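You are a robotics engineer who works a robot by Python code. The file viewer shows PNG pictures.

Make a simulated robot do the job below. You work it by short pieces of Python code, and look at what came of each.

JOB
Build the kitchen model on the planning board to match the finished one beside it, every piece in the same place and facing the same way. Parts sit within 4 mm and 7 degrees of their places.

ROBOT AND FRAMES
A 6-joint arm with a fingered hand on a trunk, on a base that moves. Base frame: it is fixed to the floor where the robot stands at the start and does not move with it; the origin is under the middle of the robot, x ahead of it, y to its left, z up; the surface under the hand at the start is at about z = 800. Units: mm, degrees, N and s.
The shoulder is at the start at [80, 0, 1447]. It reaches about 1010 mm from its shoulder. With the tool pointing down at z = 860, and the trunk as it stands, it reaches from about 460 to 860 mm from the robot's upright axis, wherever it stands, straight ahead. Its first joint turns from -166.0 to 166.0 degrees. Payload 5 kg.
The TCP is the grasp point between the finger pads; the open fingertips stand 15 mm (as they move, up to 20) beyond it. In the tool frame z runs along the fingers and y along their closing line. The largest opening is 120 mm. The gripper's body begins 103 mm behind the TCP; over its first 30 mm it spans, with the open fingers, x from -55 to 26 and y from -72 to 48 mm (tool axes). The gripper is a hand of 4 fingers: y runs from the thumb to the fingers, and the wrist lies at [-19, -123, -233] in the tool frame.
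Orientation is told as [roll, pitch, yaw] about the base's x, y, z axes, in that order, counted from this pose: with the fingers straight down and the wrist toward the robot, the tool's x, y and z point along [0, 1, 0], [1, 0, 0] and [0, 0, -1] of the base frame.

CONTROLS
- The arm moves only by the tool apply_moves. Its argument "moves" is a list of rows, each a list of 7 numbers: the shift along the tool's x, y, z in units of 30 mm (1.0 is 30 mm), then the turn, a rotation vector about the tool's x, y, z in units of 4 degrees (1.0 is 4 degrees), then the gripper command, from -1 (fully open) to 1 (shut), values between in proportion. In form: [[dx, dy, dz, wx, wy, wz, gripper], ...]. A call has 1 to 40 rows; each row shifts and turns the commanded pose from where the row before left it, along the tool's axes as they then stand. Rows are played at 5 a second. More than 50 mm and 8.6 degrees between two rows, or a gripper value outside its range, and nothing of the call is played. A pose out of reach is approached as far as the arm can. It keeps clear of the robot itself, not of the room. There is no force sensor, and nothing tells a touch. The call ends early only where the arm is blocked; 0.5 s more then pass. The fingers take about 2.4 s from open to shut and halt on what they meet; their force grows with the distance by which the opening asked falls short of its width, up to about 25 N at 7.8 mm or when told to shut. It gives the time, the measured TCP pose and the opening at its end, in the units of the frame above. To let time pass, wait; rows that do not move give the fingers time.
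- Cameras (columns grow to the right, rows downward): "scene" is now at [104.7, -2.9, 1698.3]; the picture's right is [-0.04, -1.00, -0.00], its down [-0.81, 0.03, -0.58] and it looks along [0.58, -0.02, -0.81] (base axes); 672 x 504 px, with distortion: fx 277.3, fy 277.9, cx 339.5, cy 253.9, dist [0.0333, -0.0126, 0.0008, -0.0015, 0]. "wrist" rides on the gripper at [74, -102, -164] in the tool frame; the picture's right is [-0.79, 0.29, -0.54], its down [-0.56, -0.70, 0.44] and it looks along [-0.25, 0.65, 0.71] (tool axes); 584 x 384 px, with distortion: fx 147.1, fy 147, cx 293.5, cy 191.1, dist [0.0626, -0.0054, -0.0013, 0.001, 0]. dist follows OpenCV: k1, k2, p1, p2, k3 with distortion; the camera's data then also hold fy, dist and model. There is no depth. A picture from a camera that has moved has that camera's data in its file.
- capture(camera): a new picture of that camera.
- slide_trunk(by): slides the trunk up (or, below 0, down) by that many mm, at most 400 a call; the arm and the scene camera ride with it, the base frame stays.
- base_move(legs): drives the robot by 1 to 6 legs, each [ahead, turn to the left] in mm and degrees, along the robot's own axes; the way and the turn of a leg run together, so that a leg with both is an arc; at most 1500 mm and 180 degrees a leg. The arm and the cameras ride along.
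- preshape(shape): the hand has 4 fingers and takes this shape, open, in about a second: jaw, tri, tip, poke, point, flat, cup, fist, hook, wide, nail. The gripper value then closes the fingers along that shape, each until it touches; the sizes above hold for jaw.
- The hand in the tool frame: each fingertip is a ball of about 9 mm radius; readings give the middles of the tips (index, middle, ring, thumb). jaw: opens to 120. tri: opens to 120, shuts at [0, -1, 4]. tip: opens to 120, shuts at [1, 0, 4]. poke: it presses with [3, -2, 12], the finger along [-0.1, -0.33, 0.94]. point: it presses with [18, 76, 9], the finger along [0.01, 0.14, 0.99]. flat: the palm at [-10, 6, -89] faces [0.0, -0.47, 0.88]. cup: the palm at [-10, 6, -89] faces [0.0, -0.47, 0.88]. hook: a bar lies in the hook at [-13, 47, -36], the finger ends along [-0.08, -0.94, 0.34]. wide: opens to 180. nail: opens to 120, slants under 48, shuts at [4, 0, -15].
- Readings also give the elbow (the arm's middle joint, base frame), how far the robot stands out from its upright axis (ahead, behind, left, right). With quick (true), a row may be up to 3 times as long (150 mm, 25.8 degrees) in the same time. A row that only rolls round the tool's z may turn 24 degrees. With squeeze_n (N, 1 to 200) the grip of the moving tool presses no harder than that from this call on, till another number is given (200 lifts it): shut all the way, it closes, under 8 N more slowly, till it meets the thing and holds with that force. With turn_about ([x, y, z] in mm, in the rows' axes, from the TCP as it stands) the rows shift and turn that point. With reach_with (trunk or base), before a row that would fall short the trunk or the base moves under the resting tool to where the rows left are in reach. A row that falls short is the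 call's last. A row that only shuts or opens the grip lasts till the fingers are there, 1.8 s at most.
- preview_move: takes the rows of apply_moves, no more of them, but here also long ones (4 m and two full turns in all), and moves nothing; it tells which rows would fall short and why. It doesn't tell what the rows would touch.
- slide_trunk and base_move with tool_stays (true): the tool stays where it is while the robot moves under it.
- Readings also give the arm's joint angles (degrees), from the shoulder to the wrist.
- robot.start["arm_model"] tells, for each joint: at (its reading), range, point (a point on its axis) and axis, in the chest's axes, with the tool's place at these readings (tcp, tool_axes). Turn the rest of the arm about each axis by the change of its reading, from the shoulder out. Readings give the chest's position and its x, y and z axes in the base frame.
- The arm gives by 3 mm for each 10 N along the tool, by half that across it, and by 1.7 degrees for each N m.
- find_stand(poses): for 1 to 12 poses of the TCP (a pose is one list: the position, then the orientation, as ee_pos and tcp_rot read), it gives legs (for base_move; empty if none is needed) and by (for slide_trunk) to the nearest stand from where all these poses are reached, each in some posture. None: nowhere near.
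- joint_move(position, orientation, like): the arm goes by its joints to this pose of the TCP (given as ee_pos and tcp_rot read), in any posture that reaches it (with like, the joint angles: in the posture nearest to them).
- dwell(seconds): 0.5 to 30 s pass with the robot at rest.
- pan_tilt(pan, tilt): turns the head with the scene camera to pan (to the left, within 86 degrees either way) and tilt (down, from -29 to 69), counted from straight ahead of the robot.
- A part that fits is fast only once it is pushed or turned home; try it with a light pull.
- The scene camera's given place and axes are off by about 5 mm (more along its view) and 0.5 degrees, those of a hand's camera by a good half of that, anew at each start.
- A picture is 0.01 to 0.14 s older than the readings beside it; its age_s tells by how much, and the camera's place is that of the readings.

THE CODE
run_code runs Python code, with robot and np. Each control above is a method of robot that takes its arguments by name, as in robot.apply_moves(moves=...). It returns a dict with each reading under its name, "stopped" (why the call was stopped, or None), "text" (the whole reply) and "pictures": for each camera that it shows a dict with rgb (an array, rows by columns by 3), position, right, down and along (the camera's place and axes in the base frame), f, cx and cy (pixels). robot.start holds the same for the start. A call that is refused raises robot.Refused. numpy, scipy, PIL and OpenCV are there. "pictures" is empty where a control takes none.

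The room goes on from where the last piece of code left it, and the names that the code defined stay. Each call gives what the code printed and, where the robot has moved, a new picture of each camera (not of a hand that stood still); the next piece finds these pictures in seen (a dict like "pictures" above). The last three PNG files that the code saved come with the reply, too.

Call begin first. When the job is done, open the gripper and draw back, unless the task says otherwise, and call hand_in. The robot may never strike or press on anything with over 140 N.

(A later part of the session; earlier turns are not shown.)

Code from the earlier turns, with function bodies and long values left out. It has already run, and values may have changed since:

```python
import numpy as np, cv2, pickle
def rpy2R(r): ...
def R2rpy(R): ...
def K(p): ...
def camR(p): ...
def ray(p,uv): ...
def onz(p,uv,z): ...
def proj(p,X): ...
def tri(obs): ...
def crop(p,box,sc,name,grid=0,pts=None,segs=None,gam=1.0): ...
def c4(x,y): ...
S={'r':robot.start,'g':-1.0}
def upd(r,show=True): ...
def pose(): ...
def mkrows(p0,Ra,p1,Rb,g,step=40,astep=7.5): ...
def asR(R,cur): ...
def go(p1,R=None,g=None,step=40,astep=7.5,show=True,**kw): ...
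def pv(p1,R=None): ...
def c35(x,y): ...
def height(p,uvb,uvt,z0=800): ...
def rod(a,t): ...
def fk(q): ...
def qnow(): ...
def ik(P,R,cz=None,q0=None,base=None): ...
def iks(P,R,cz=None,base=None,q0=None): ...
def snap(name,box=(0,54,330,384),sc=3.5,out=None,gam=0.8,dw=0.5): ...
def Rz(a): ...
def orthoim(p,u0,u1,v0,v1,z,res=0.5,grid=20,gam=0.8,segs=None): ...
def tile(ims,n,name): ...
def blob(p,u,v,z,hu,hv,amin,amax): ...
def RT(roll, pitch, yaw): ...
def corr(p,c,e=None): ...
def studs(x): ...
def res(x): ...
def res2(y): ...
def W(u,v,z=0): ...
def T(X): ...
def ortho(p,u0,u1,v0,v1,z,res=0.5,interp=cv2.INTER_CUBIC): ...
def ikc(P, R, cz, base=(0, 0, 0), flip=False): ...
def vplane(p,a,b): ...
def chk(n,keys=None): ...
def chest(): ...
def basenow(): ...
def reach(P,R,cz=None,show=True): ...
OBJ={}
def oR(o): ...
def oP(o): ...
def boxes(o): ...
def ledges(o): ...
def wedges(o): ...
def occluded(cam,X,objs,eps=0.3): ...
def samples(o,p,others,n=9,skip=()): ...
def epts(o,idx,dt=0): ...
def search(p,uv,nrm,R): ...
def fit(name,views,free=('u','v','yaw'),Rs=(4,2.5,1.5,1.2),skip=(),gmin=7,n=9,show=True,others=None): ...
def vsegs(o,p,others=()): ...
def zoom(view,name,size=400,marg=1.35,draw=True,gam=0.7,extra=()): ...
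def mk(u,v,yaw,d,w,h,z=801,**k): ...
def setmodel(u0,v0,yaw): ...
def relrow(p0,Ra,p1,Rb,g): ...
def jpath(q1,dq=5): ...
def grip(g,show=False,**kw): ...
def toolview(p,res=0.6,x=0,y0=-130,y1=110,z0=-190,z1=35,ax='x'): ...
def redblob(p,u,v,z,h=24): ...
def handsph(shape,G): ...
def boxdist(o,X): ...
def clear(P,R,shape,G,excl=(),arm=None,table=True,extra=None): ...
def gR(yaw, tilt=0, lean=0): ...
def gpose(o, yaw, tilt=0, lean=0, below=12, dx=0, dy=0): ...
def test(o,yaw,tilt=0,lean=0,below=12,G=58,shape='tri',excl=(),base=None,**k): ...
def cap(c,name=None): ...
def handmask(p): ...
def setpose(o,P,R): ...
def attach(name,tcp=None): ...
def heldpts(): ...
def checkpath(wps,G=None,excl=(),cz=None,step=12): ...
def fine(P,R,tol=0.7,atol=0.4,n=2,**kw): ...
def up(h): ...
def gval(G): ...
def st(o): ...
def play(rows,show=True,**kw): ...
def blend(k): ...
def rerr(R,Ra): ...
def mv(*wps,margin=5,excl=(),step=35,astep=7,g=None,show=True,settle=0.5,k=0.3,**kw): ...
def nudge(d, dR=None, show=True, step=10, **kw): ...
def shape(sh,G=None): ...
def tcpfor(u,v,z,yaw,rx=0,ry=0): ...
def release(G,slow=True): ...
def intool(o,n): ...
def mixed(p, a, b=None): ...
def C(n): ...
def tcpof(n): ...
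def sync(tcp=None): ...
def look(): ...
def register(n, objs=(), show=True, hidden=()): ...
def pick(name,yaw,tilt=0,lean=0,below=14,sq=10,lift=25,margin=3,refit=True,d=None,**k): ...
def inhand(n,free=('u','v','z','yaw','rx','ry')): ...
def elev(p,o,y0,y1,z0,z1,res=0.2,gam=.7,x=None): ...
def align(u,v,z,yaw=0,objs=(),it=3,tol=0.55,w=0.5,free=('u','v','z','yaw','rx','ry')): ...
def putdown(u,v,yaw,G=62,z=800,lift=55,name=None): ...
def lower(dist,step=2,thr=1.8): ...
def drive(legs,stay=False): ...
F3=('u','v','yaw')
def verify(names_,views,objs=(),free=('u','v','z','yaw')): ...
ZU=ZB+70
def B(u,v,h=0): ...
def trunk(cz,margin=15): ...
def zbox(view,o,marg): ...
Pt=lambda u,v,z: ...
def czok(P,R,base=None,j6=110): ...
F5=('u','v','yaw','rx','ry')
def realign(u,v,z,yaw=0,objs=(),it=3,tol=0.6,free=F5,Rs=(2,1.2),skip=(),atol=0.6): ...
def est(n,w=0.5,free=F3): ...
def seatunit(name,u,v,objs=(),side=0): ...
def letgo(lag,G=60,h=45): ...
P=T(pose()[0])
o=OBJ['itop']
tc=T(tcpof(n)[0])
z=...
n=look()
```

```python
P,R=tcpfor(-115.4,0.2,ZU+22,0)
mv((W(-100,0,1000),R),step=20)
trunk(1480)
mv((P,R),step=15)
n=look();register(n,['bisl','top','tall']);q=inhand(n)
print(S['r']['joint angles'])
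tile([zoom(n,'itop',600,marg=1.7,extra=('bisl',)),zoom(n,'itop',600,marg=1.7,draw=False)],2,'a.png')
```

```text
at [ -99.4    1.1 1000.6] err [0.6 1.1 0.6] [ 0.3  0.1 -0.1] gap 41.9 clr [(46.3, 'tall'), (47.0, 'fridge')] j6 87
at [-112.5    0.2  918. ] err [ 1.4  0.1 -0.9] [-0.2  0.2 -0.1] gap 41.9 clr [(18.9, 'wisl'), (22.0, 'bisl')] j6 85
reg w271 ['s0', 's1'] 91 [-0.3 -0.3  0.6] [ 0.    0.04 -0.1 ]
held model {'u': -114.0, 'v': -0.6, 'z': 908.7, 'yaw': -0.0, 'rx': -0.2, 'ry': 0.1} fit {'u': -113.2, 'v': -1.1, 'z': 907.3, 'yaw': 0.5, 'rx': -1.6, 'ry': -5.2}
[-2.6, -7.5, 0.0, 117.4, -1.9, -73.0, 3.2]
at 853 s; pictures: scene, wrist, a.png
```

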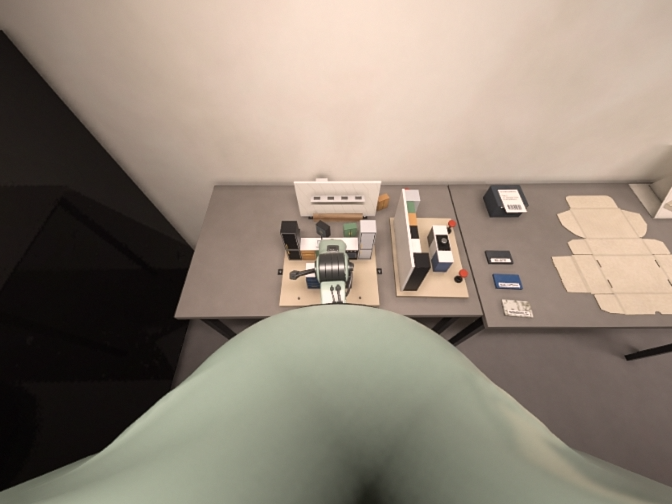

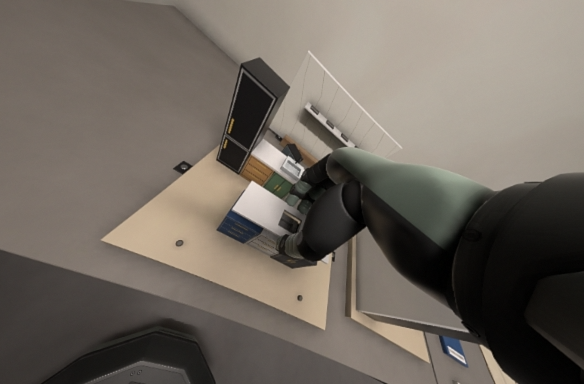

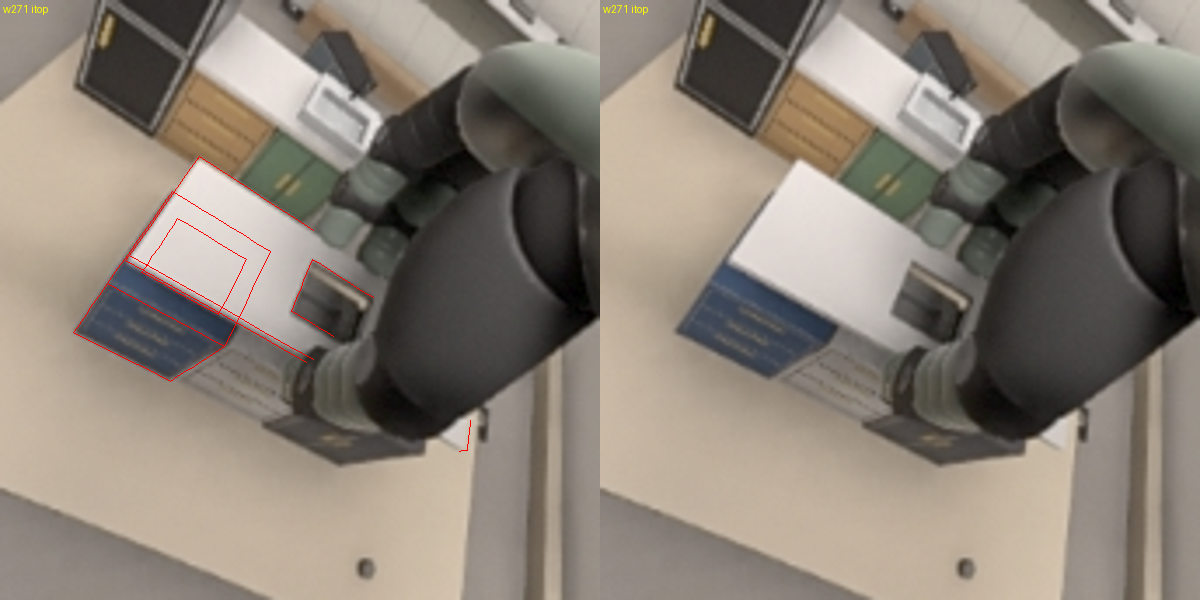

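```python
o=OBJ['itop'];oth=[b for b in OBJ.values() if b is not o]
qs=[]
for fr in (F3,F5,('u','v','z','yaw','rx','ry')):
    q=dict(o);fit(q,[n],fr,Rs=(2,1.5,1.2),n=21,others=oth);qs.append(q)
print(S['r']['fingertips'],F5)
tile([zoom(n,q,600,marg=1.15) for q in qs[::2]]+[zoom('w267',dict(o,**{'u':229.1,'v':-423.0,'z':819.5,'yaw':1.1}),600,marg=1.15,draw=False),zoom(n,o,600,marg=1.15,draw=False)],2,'a.png')
```

```text
{'u': -114.3, 'v': -1.0, 'yaw': 0.3} n 120 views 1 med 0.14
 {'u': -114.1, 'v': -1.2, 'yaw': -0.4, 'rx': -4.4, 'ry': -4.8} n 104 views 1 med 0.05
 {'u': -113.4, 'v': -1.1, 'z': 907.5, 'yaw': 0.4, 'rx': -1.9, 'ry': -5.0} n 104 views 1 med 0.06
[[10.6, 28.6, 4.9], [-12.1, 28.9, 3.8], [-33.1, -4.6, -78.0], [-0.6, -33.3, 4.6]] ('u', 'v', 'yaw', 'rx', 'ry')
at 853 s; pictures: a.png
```

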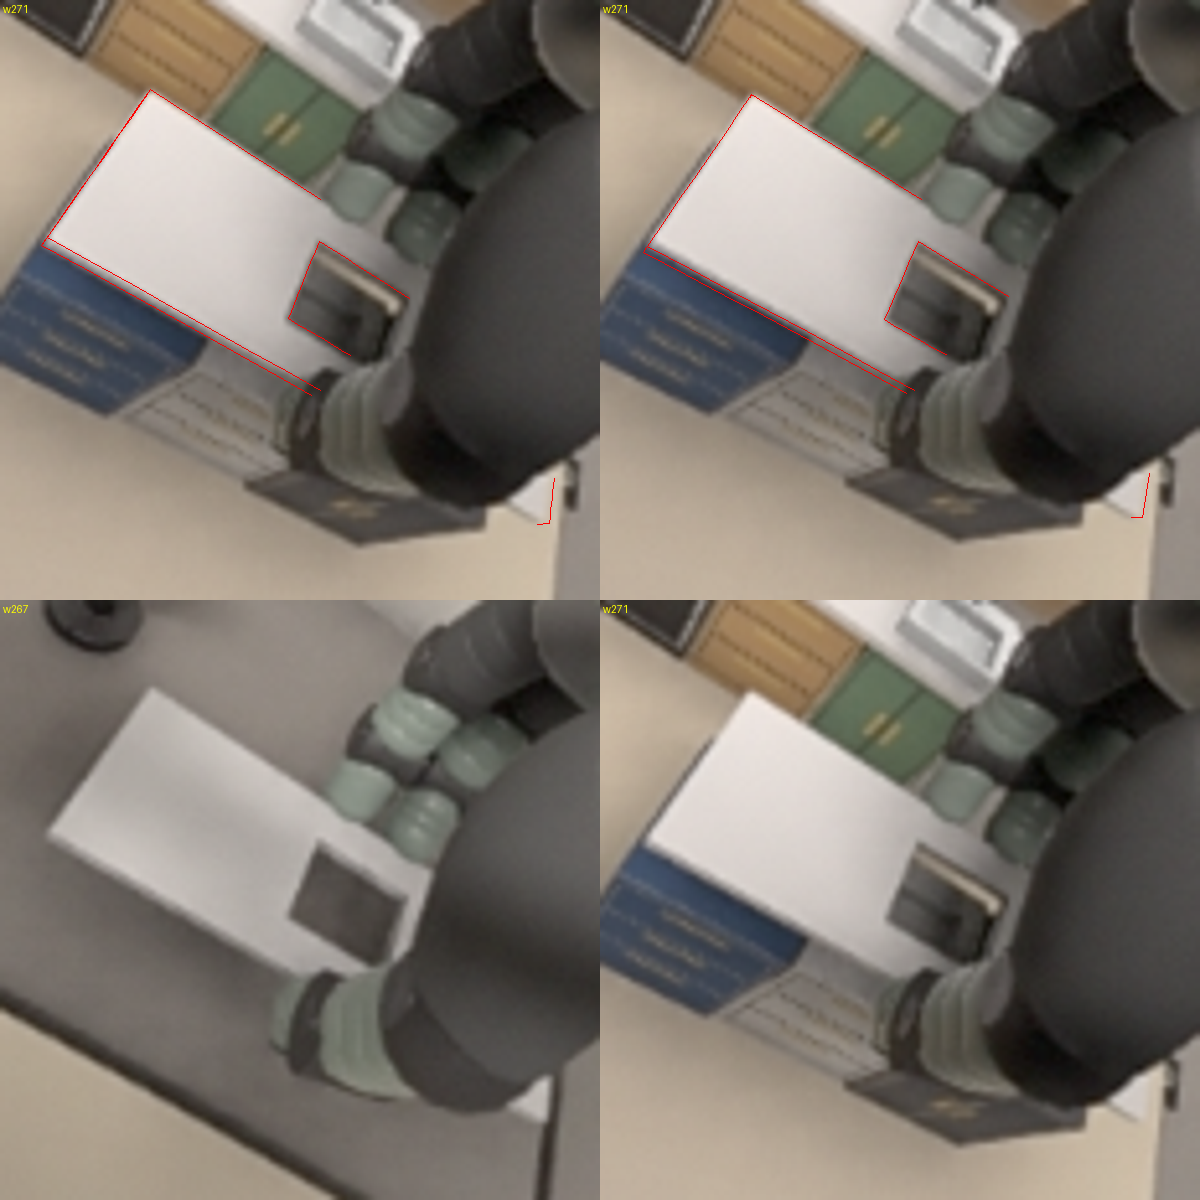

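```python
o.update(qs[2]);attach('itop',tcpof(n))
nudge([-115.4-(-113.6),0.2+1.1,-13],[0,0,-0.4],step=7)
n=look();register(n,['bisl','top','tall'],show=False);q=inhand(n)
d=[float(np.clip(-115.4-q['u'],-1.5,1.5)),float(np.clip(0.2-q['v'],-1.5,1.5)),0]
if max(map(abs,d))>0.6: nudge(d)
lag=lower(q['z']-ZU+1.5,step=2.2,thr=1.8)
n=look();register(n,['bisl','top','tall'],show=False);q=inhand(n);print(S['r']['finger_gap'],T(pose()[0]))
tile([zoom(n,q,600,marg=1.15),zoom(n,q,600,marg=1.15,draw=False)],2,'a.png')
```

```text
nudge [-114.1    0.6  905.8] err [ 1.2 -0.8  0.1] [-0.2  0.1  0.3] gap 41.6
held model {'u': -116.2, 'v': -0.2, 'z': 894.5, 'yaw': 0.4, 'rx': -1.9, 'ry': -5.0} fit {'u': -116.3, 'v': -0.3, 'z': 893.9, 'yaw': 0.2, 'rx': -1.5, 'ry': -4.1}
nudge [-113.9   -0.2  906. ] err [ 0.5 -2.1  0.3] [-0.2  0.1  0.3] gap 41.6
  lowered (travel, lag) [(-2.6, -0.4), (-4.3, 0.1), (-7.9, -1.3), (-8.5, 0.3), (-9.1, 1.9)]
held model {'u': -114.1, 'v': -0.1, 'z': 885.5, 'yaw': 0.4, 'rx': -1.8, 'ry': -5.1} fit {'u': -114.0, 'v': 0.1, 'z': 886.2, 'yaw': 0.9, 'rx': -1.0, 'ry': -3.8}
43.9 [-111.88525187    1.26259712  896.9       ]
at 860 s; pictures: scene, wrist, a.png
```

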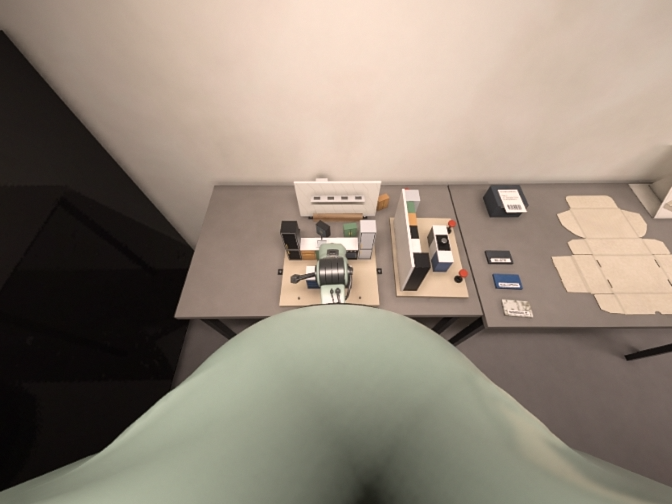

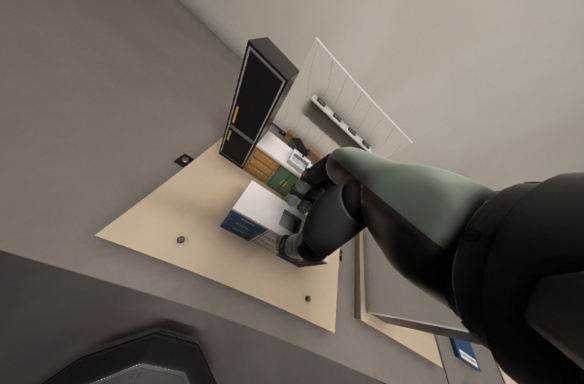

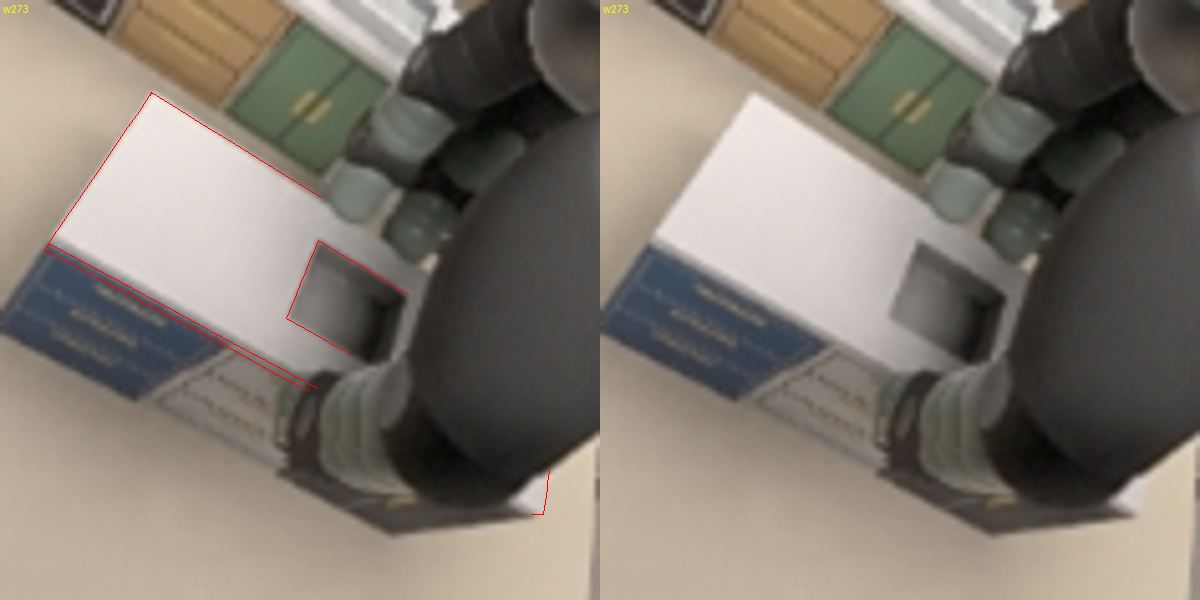

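```python
n1=letgo(lag,G=60,h=35)
OBJ['itop'].update(z=ZU,rx=0,ry=0,u=-115,v=0.2,yaw=0)
mv(W(-105,-70,975));n2=look()
verify('itop',[n1,n2],['top','tall'])
tile([zoom(n1,'itop',600,marg=1.25),zoom(n2,'itop',600,marg=1.25),zoom(n1,'itop',600,marg=1.25,draw=False),zoom(n2,'itop',600,marg=1.25,draw=False)],2,'a.png')
```

```text
at [-104.8  -70.3  974.6] err [ 0.2 -0.3 -0.4] [-0.2  0.1  0.3] gap 59.1 clr [(19.1, 'fridge'), (33.2, 'itop')] j6 83
Traceback (most recent call last):
  File "code126", line 4, in <module>
    verify('itop',[n1,n2],['top','tall'])
    ~~~~~~^^^^^^^^^^^^^^^^^^^^^^^^^^^^^^^
  File "code60", line 11, in verify
    OBJ[nm].update(rx=0,ry=0); fit(nm,views,free,Rs=(2,1.5,1.2),n=15)
    ~~~^^^^
KeyError: 'i'
at 866 s; pictures: scene, wrist
```

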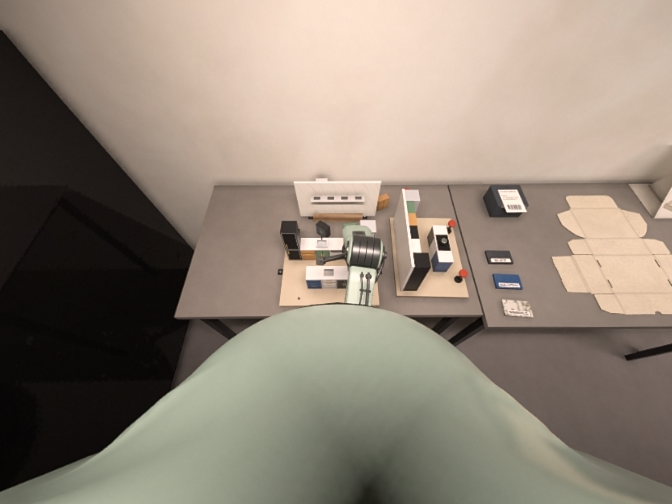

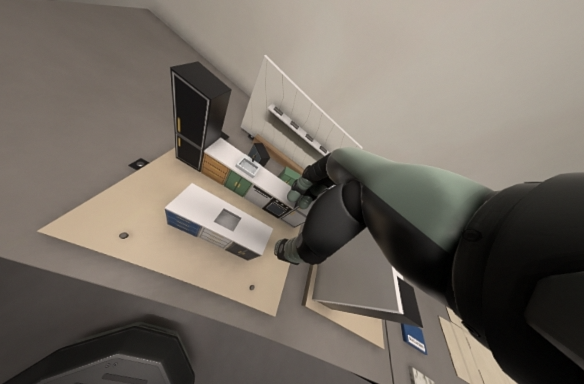

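```python
verify(['itop'],[n1,n2],['top','tall'])
tile([zoom(n1,'itop',600,marg=1.25),zoom(n2,'itop',600,marg=1.25),zoom(n1,'itop',600,marg=1.25,draw=False),zoom(n2,'itop',600,marg=1.25,draw=False)],2,'a.png')
print(st('itop'))
# hob of finished model vs loose hob
ims=[]
for v in ['w1','w2','w30','w31','w32','w33','w257']:
    try: ims.append(zoom(v,'mhob',400,marg=1.5,draw=False,gam=0.5))
    except Exception as e: print(v,e)
tile(ims,4,'b.png')
```

```text
itop {'u': -114.8, 'v': 0.6, 'z': 886.8, 'yaw': 0.3} n 213 views 2 med 0.14
{'u': -114.8, 'v': 0.6, 'z': 886.8, 'yaw': 0.3, 'rx': 0, 'ry': 0}
at 866 s; pictures: a.png, b.png
```

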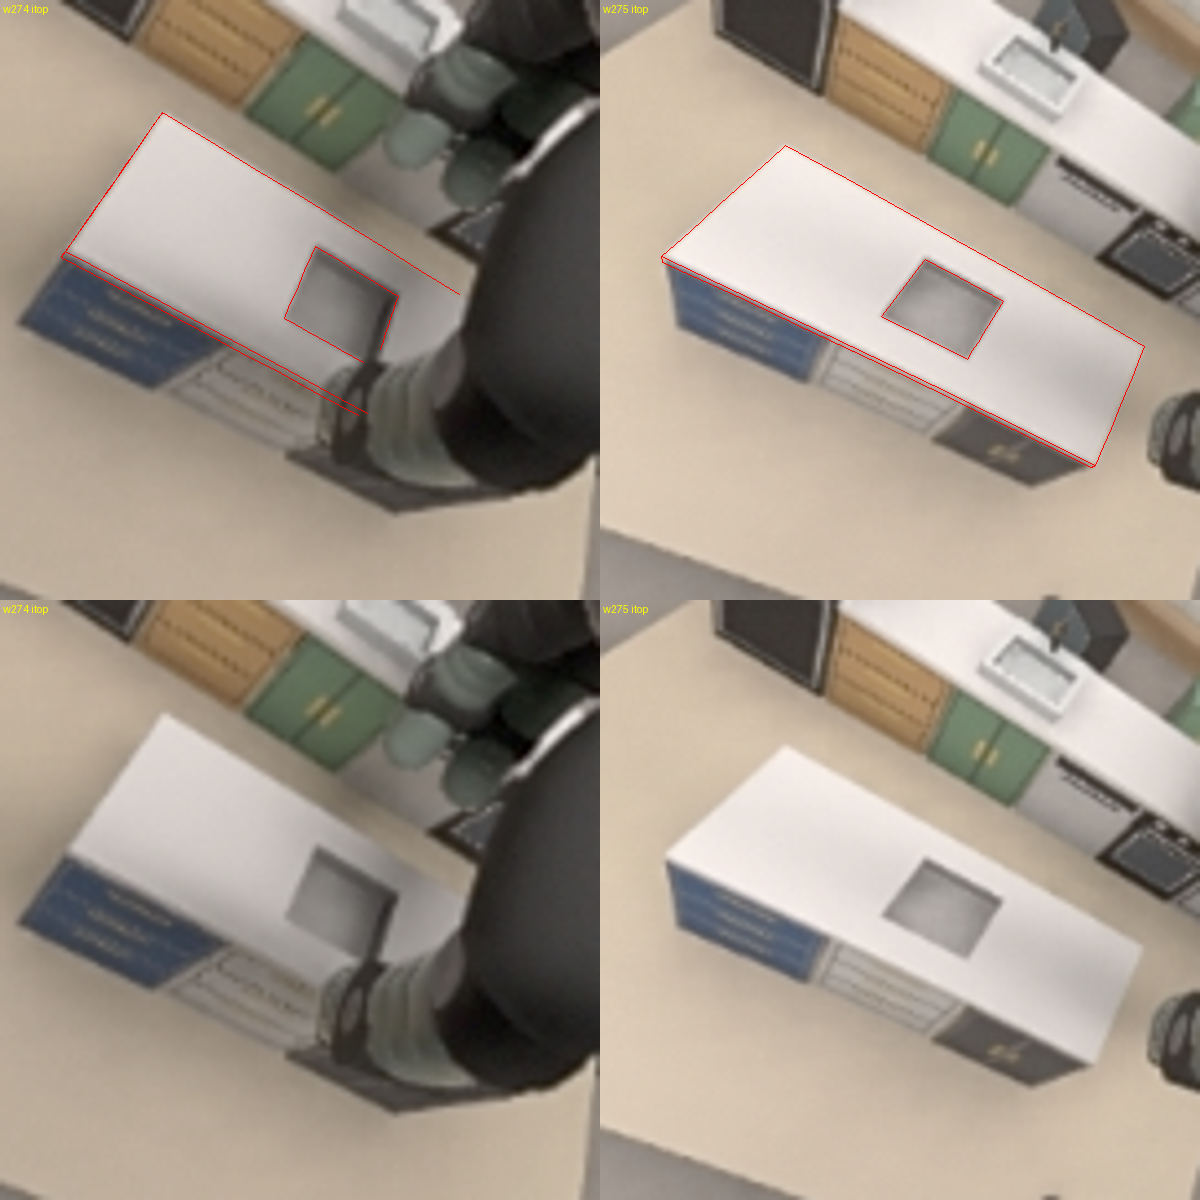

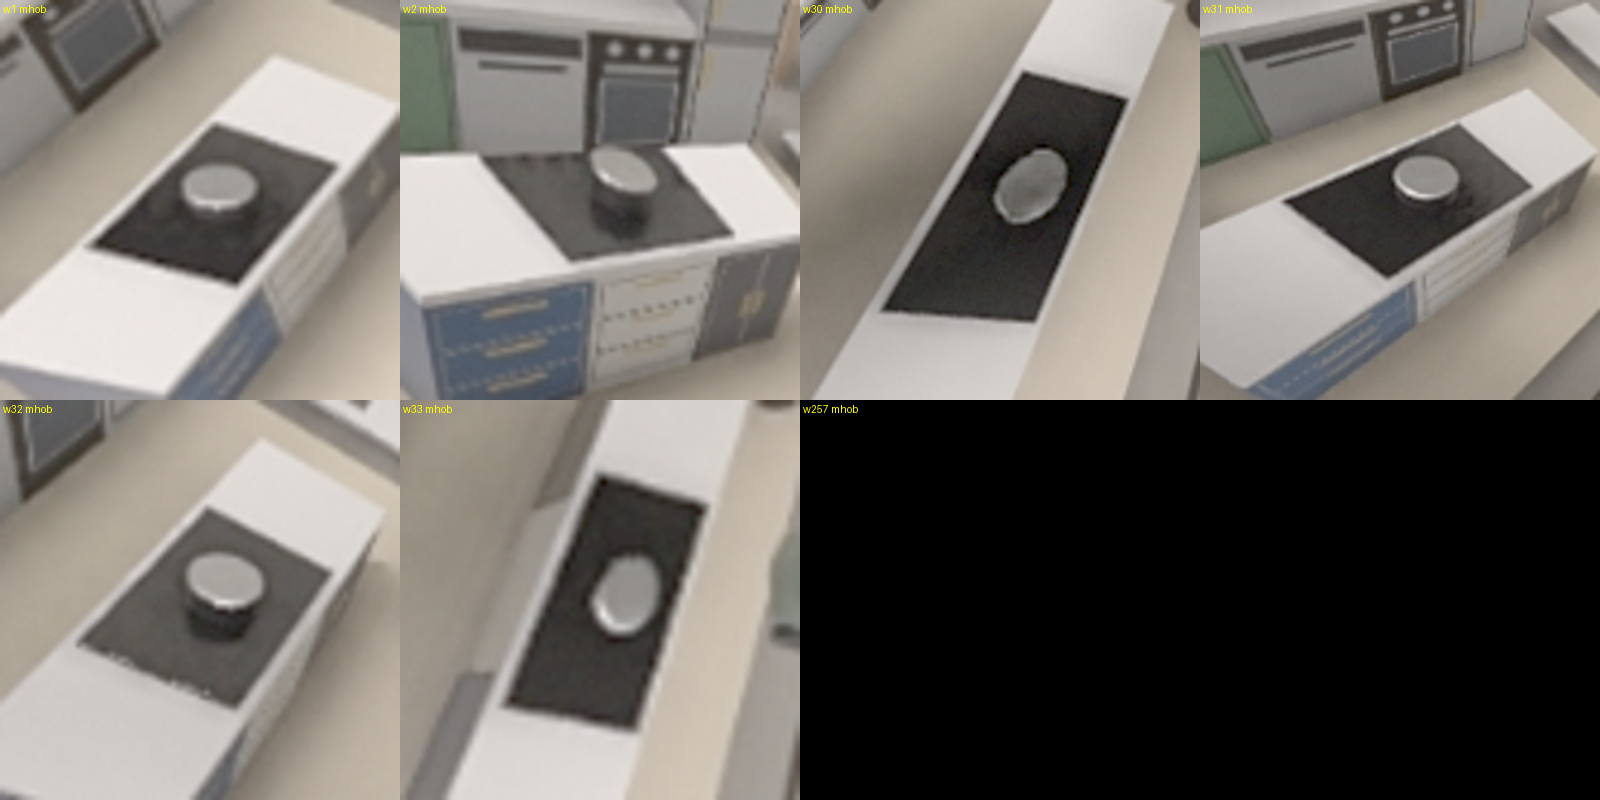

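```python
q=dict(OBJ['itop']);fit(q,[n1,n2],('u','v','z','yaw','rx','ry'),Rs=(2,1.2),n=17,others=[b for k,b in OBJ.items() if k!='itop'])
OBJ['itop']['z']=ZU
ims=[]
for v in ['w1','w2','w30','w31','w32','w33']:
    ims.append(orthoim(C(v),-50,45,-440,-360,892,0.2,grid=10,gam=0.5))
tile(ims,3,'a.png')
ims=[]
for v in ['w1','w2','w30','w31','w32','w33']:
    ims.append(orthoim(C(v),-50,45,-440,-360,908,0.2,grid=10,gam=0.5))
tile(ims,3,'b.png')
```

```text
{'u': -114.6, 'v': 0.6, 'z': 886.2, 'yaw': 0.6, 'rx': 0.8, 'ry': -1.1} n 242 views 2 med 0.13
at 866 s; pictures: a.png, b.png
```

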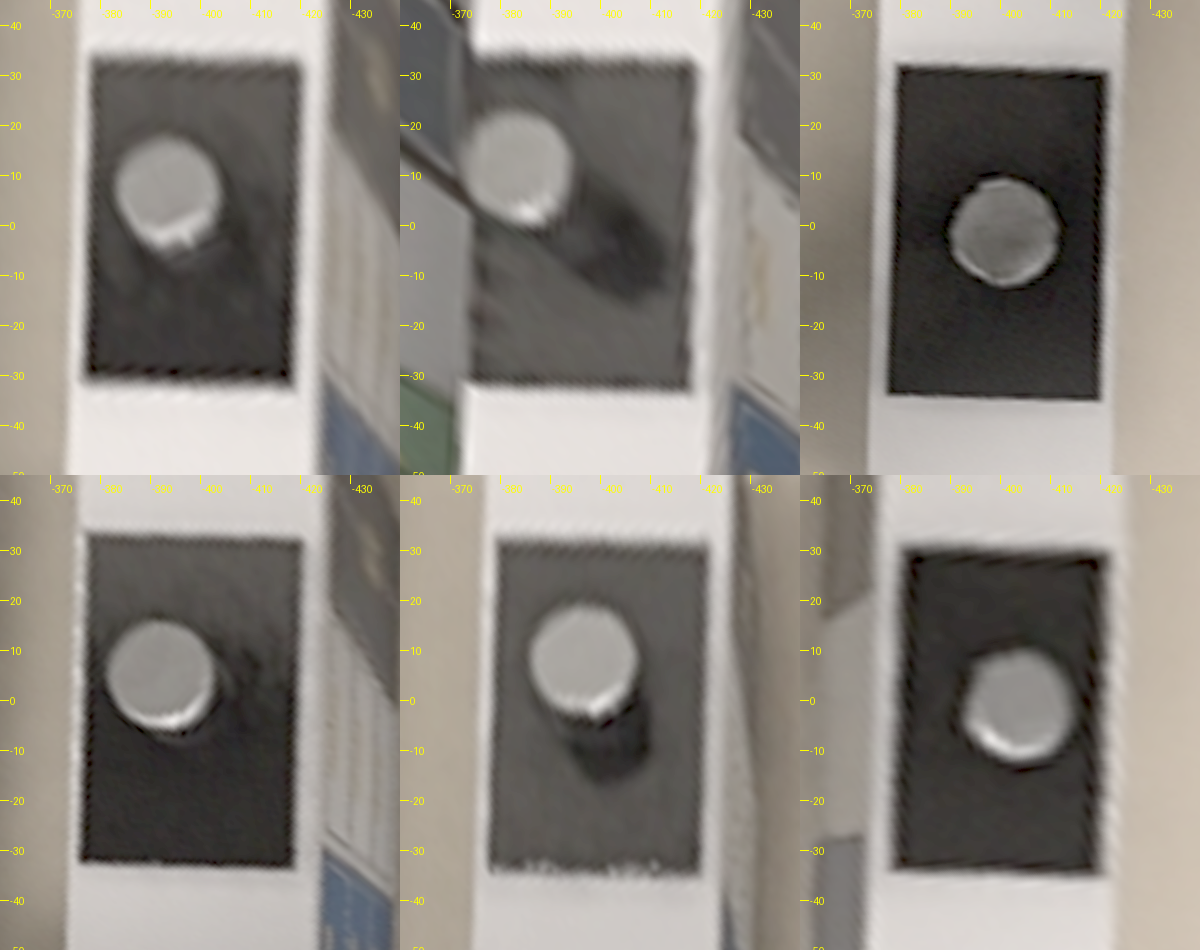

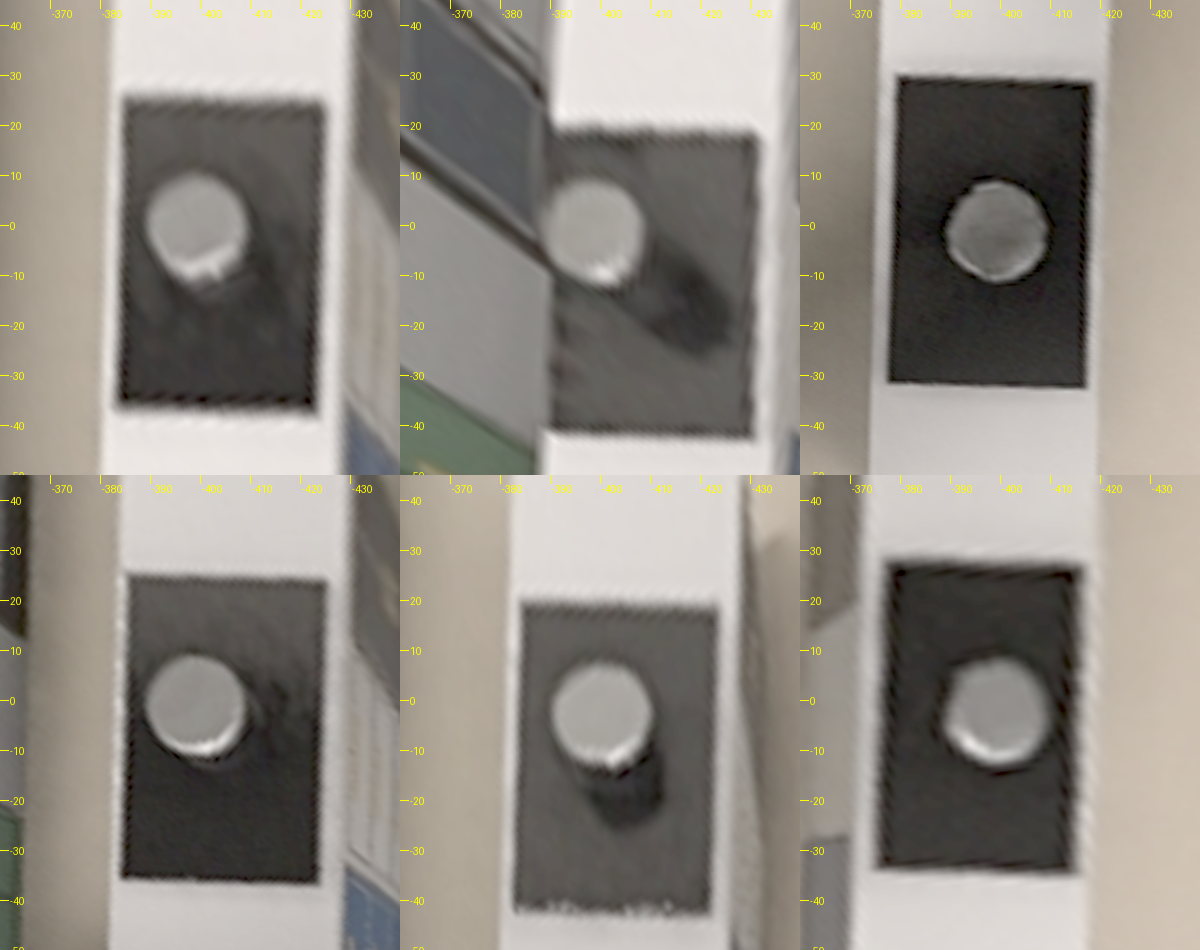

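```python
OBJ['pot']=dict(u=101.8,v=154.3,z=809,yaw=-1.1,d=20,w=20,h=16)
for bu in (-634,-530,-424):
  print('base',bu)
  for yw,tl,ln in [(0,0,0),(-30,0,0),(-45,0,0),(-60,0,0),(-90,0,0),(0,0,15),(-30,0,10)]:
    test('pot',yw,tl,ln,below=5,G=36,excl=('hob',),base=B(bu,-34))
```

```text
base -634
pot (0, 0, 0) tri clear [(-23.7, 'tall'), (10.0, 'table'), (12.8, 'board')] cz None
pot (-30, 0, 0) tri clear [(-12.6, 'tall'), (10.0, 'table'), (17.5, 'board')] cz (1350, 1500)
pot (-45, 0, 0) tri clear [(3.1, 'tall'), (10.0, 'table'), (24.0, 'board')] cz (1250, 1450)
pot (-60, 0, 0) tri clear [(10.0, 'table'), (14.4, 'tall'), (31.9, 'board')] cz (1200, 1400)
pot (-90, 0, 0) tri clear [(10.0, 'table'), (21.0, 'tall'), (31.2, 'top')] cz (1250, 1300)
pot (0, 0, 15) tri clear [(3.0, 'table'), (5.5, 'wall'), (17.7, 'tall')] cz (1350, 1500)
pot (-30, 0, 10) tri clear [(1.0, 'tall'), (5.3, 'table'), (15.0, 'wall')] cz (1300, 1500)
base -530
pot (0, 0, 0) tri clear [(-23.7, 'tall'), (10.0, 'table'), (12.8, 'board')] cz None
pot (-30, 0, 0) tri clear [(-12.6, 'tall'), (10.0, 'table'), (17.5, 'board')] cz (1400, 1550)
pot (-45, 0, 0) tri clear [(3.1, 'tall'), (10.0, 'table'), (24.0, 'board')] cz (1350, 1550)
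pot (-60, 0, 0) tri clear [(10.0, 'table'), (14.4, 'tall'), (31.9, 'board')] cz (1350, 1550)
pot (-90, 0, 0) tri clear [(10.0, 'table'), (21.0, 'tall'), (31.2, 'top')] cz (1400, 1450)
pot (0, 0, 15) tri clear [(3.0, 'table'), (5.5, 'wall'), (17.7, 'tall')] cz (1400, 1550)
pot (-30, 0, 10) tri clear [(1.0, 'tall'), (5.3, 'table'), (15.0, 'wall')] cz (1400, 1550)
base -424
pot (0, 0, 0) tri clear [(-23.7, 'tall'), (10.0, 'table'), (12.8, 'board')] cz None
pot (-30, 0, 0) tri clear [(-12.6, 'tall'), (10.0, 'table'), (17.5, 'board')] cz (1450, 1550)
pot (-45, 0, 0) tri clear [(3.1, 'tall'), (10.0, 'table'), (24.0, 'board')] cz (1450, 1550)
pot (-60, 0, 0) tri clear [(10.0, 'table'), (14.4, 'tall'), (31.9, 'board')] cz (1450, 1550)
pot (-90, 0, 0) tri clear [(10.0, 'table'), (21.0, 'tall'), (31.2, 'top')] cz (1500, 1550)
pot (0, 0, 15) tri clear [(3.0, 'table'), (5.5, 'wall'), (17.7, 'tall')] cz (1450, 1550)
pot (-30, 0, 10) tri clear [(1.0, 'tall'), (5.3, 'table'), (15.0, 'wall')] cz (1450, 1550)
at 866 s; pictures: none, as the robot has not moved
```

```python
test(dict(u=-115,v=0.4,z=892,yaw=0,d=20,w=20,h=16),-60,0,0,below=5,G=36)
grip(gval(38))
mv(W(-100,-30,1040),(W(60,120,1050),RT(0,0,-40)),(W(102,160,1000),RT(0,0,-61)))
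trunk(1380)
mv(W(102,157,900));n1=look()
mv(W(102,155,860));n2=look()
for n in(n1,n2): register(n,['tall','top'])
fit('hob',[n1,n2],('u','v','z','yaw'),Rs=(3,2,1.2),n=15,others=[b for k,b in OBJ.items() if k not in('hob',)])
print(S['r']['joint angles'])
tile([zoom(n1,'hob',500),zoom(n2,'hob',500),orthoim(C(n1),52,152,104,204,825,0.2,grid=10,gam=.6),orthoim(C(n2),52,152,104,204,825,0.2,grid=10,gam=.6)],2,'a.png')
```

```text
(-60, 0, 0) tri clear [(2.0, 'itop'), (6.8, 'disl'), (6.8, 'wisl')] cz (1400, 1550)
at [ 104.8  159.3 1000.3] err [ 2.8 -0.7  0.3] [-0.1  0.  -0.1] gap 39.7 clr [(31.5, 'fridge'), (36.7, 'tall')] j6 99
at [101.6 156.4 899.1] err [-0.4 -0.6 -0.9] [-0.   0.1 -0. ] gap 39.7 clr [(33.2, 'wall'), (33.6, 'tall')] j6 107
at [101.4 156.1 859.9] err [-0.6  1.1 -0.1] [ 0. -0.  0.] gap 39.7 clr [(15.2, 'tall'), (24.8, 'pot')] j6 95
reg w276 ['s0'] 19 [-1.3  1.9 -1.2] [-0.    0.06 -0.09]
reg w277 [] 14 [-0.2  0.7 -0. ] [-0.02 -0.    0.02]
hob {'u': 101.5, 'v': 155.6, 'z': 807.9, 'yaw': -0.8} n 134 views 2 med 0.35
[-26.4, 42.4, 0.0, 51.8, -37.1, -91.8, 85.4]
at 877 s; pictures: scene, wrist, a.png
```

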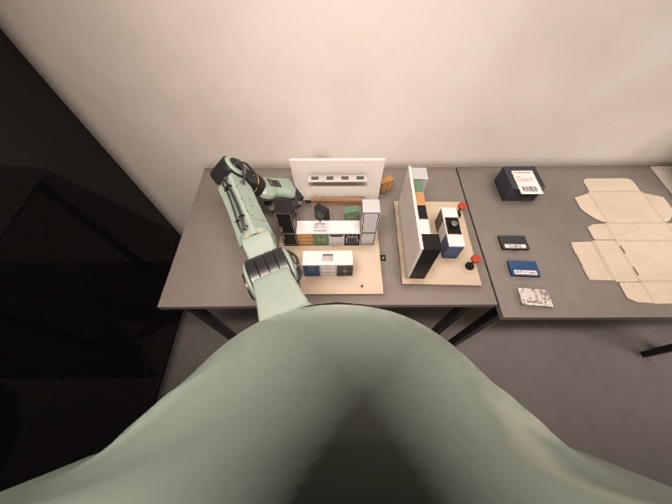

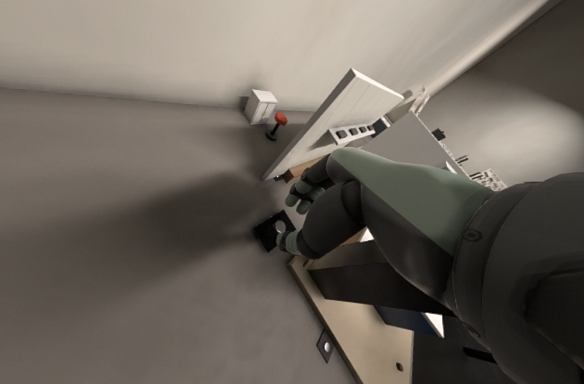

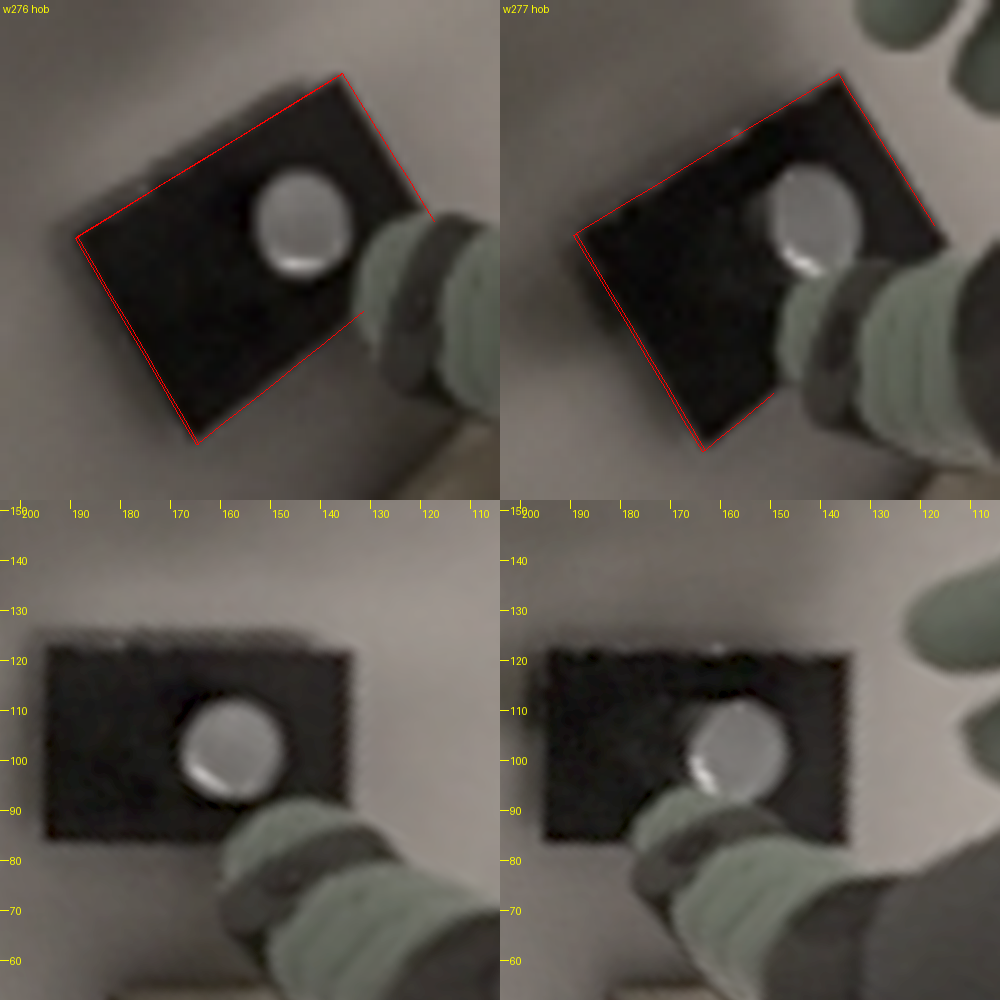

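```python
h=OBJ['hob'];OBJ['pot'].update(u=h['u'],v=h['v'],z=809.2)
R=RT(0,0,-61);P=W(h['u'],h['v'],836)-R@np.array([0,1.0,0])
mv((P,R),margin=3,step=12,excl=('pot','hob'))
n=look();fit('hob',[n],F3,Rs=(2,1.2),n=15)
P=W(h['u'],h['v'],826)-R@np.array([0,1.0,0]);d=T(P)-T(tcpof(n)[0]);print(d)
nudge(d,step=5)
n=look();zoom(n,'hob',600,marg=1.8).save('a.png')
grip(1,squeeze_n=7);upd(robot.dwell(seconds=0.6),False)
n=look();fit('hob',[n],F3,Rs=(2,1.2),n=15);attach('hob',tcpof(n))
print(S['r']['finger_gap'],S['r']['fingertips'],T(tcpof(n)[0]),S['held'][1].round(1))
zoom(n,'hob',600,marg=1.8).save('b.png')
```

```text
at [101.7 154.8 837.4] err [ 0.7 -1.6  1.4] [-0.1  0.  -0.1] gap 39.7 clr [(14.5, 'tall'), (21.5, 'table')] j6 88
hob {'u': 103.4, 'v': 154.1, 'yaw': -0.3} n 52 views 1 med 0.17
[  1.22559047  -0.40214892 -11.00314801]
nudge [103.5 155.4 825.2] err [ 1.1 -0.1 -0.2] [-0.  -0.1 -0.1] gap 39.3
hob {'u': 102.0, 'v': 154.7, 'yaw': -3.6} n 40 views 1 med 0.2
6.6 [[12.6, 10.8, 6.3], [-11.2, 16.4, 5.2], [-32.9, -8.9, -65.4], [1.1, -16.5, 4.3]] [102.83430224 155.91372043 826.2429029 ] [-1.4  0.6 18.3]
at 882 s; pictures: scene, wrist, a.png, b.png
```

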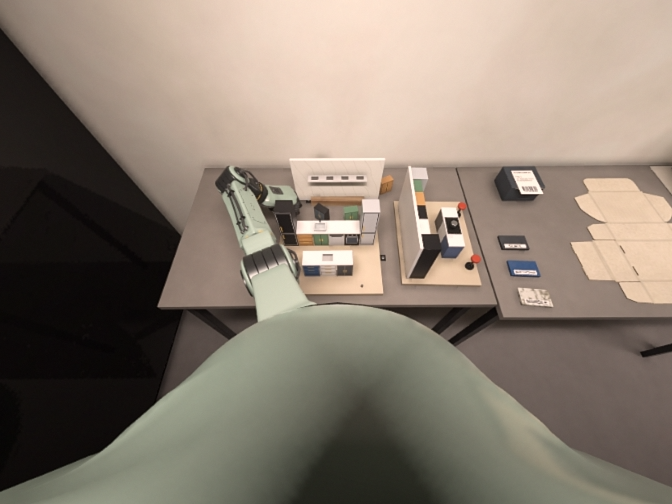

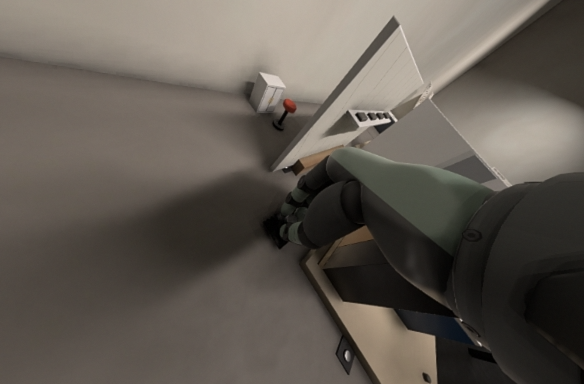

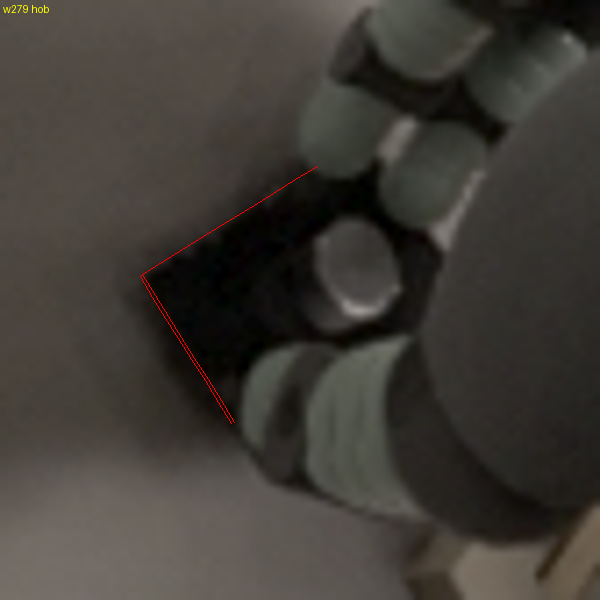

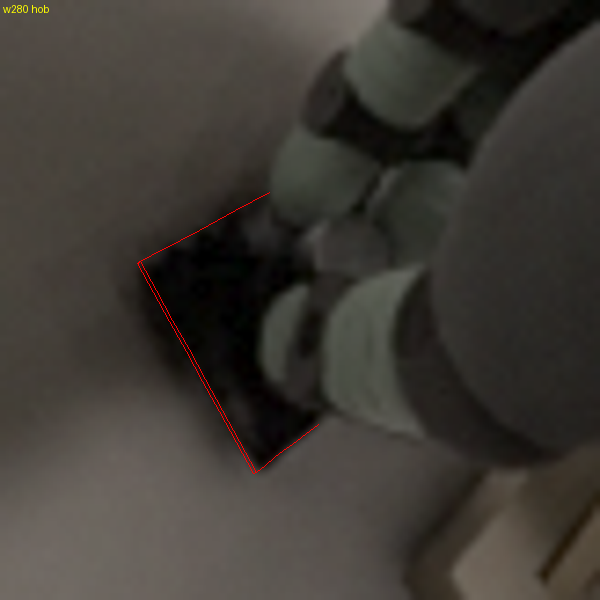

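```python
OBJ.pop('pot')
nudge([0,0,20],step=6)
n=look();q=inhand(n,F3)
print(S['r']['finger_gap'],S['r']['fingertips'])
tile([zoom(n,'hob',600,marg=1.8,gam=.5),zoom(n,'hob',600,marg=1.8,draw=False,gam=.5)],2,'a.png')
```

```text
nudge [103.1 155.  845.2] err [ 0.7 -0.6 -0.2] [-0.  -0.1 -0.1] gap 8.3
held model {'u': 101.7, 'v': 154.1, 'z': 827.0, 'yaw': -3.6, 'rx': -0.0, 'ry': -0.0} fit {'u': 102.2, 'v': 153.1, 'z': 827.0, 'yaw': -2.0, 'rx': -0.0, 'ry': -0.0}
8.3 [[11.8, 10.1, 4.7], [-12.0, 14.9, 4.9], [-32.7, -4.7, -77.4], [0.4, -15.6, 4.1]]
at 883 s; pictures: scene, wrist, a.png
```

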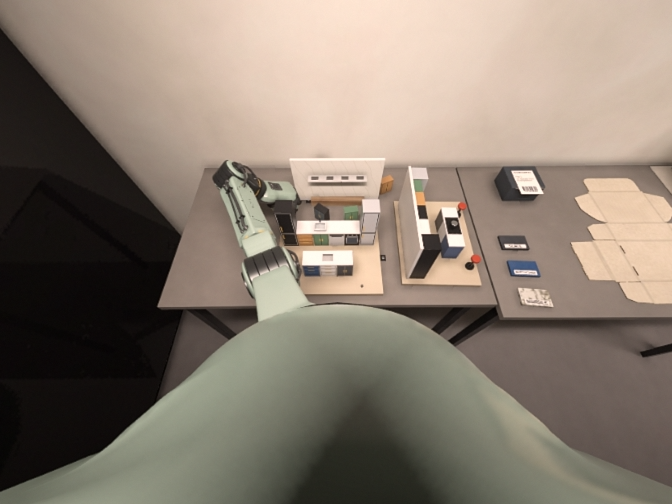

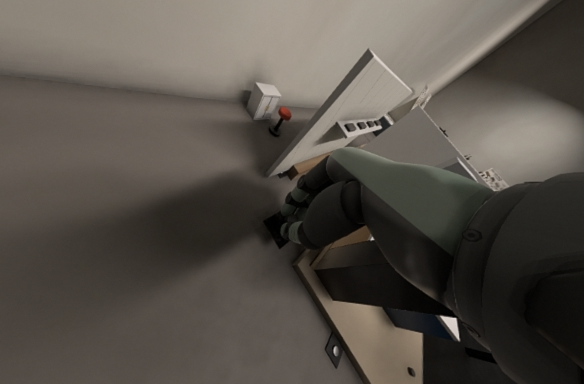

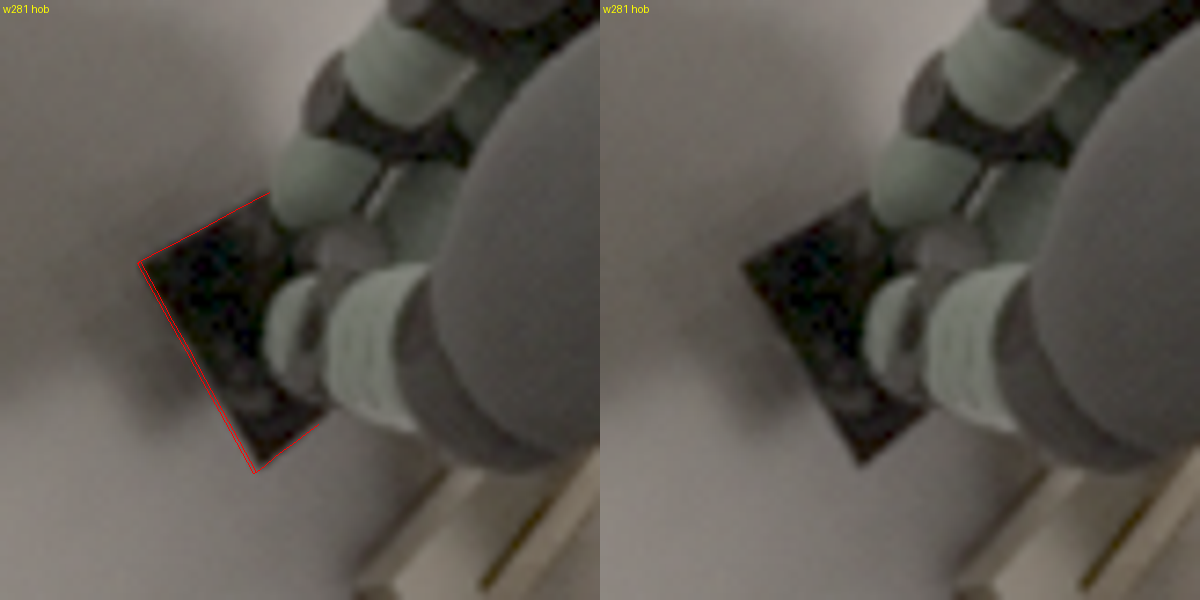

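```python
OBJ['hob'].update(q);attach('hob',tcpof(n))
mv(W(102,165,930),step=20)
trunk(1470)
mv(W(95,230,950),W(-100,230,950),step=22)
P,R=tcpfor(-114.7,0.5,891+22,0.3)
mv((P+up(15),R),step=22)
n=look();register(n,['itop','top','tall']);q=inhand(n,F3)
print(S['r']['finger_gap'],S['r']['fingertips'],S['r']['joint angles'])
tile([zoom(n,q,600,marg=2.2,gam=.7,extra=('itop',)),zoom(n,'hob',600,marg=2.2,draw=False,gam=.7)],2,'a.png')
```

```text
at [101.5 165.8 930. ] err [-0.5  0.8  0. ] [-0.  -0.3  0.2] gap 8.3 clr [(16.4, 'tall'), (34.5, 'wall')] j6 100
at [-99.6 230.5 949.8] err [ 0.4  0.5 -0.2] [-0.   0.   0.1] gap 8.1 clr [(19.1, 'tall'), (45.7, 'wall')] j6 115
at [-113.8    2.1  946.9] err [ 0.6 -0.6  0.6] [-0.1  0.  -0. ] gap 6.4 clr [(37.0, 'itop'), (40.2, 'tall')] j6 114
reg w282 ['s0'] 103 [-1.8 -0.6  1.3] [-0.21  0.04 -0.12]
held model {'u': -116.0, 'v': 0.8, 'z': 928.6, 'yaw': 0.4, 'rx': 0.1, 'ry': 0.1} fit {'u': -116.2, 'v': 0.8, 'z': 928.6, 'yaw': 0.1, 'rx': 0.1, 'ry': 0.1}
6.4 [[11.8, 10.1, 4.7], [-10.4, 13.8, 5.2], [-32.7, -4.7, -77.4], [0.4, -15.6, 4.1]] [-20.2, 3.0, 0.0, 113.4, -37.8, -104.7, 65.1]
at 895 s; pictures: scene, wrist, a.png
```

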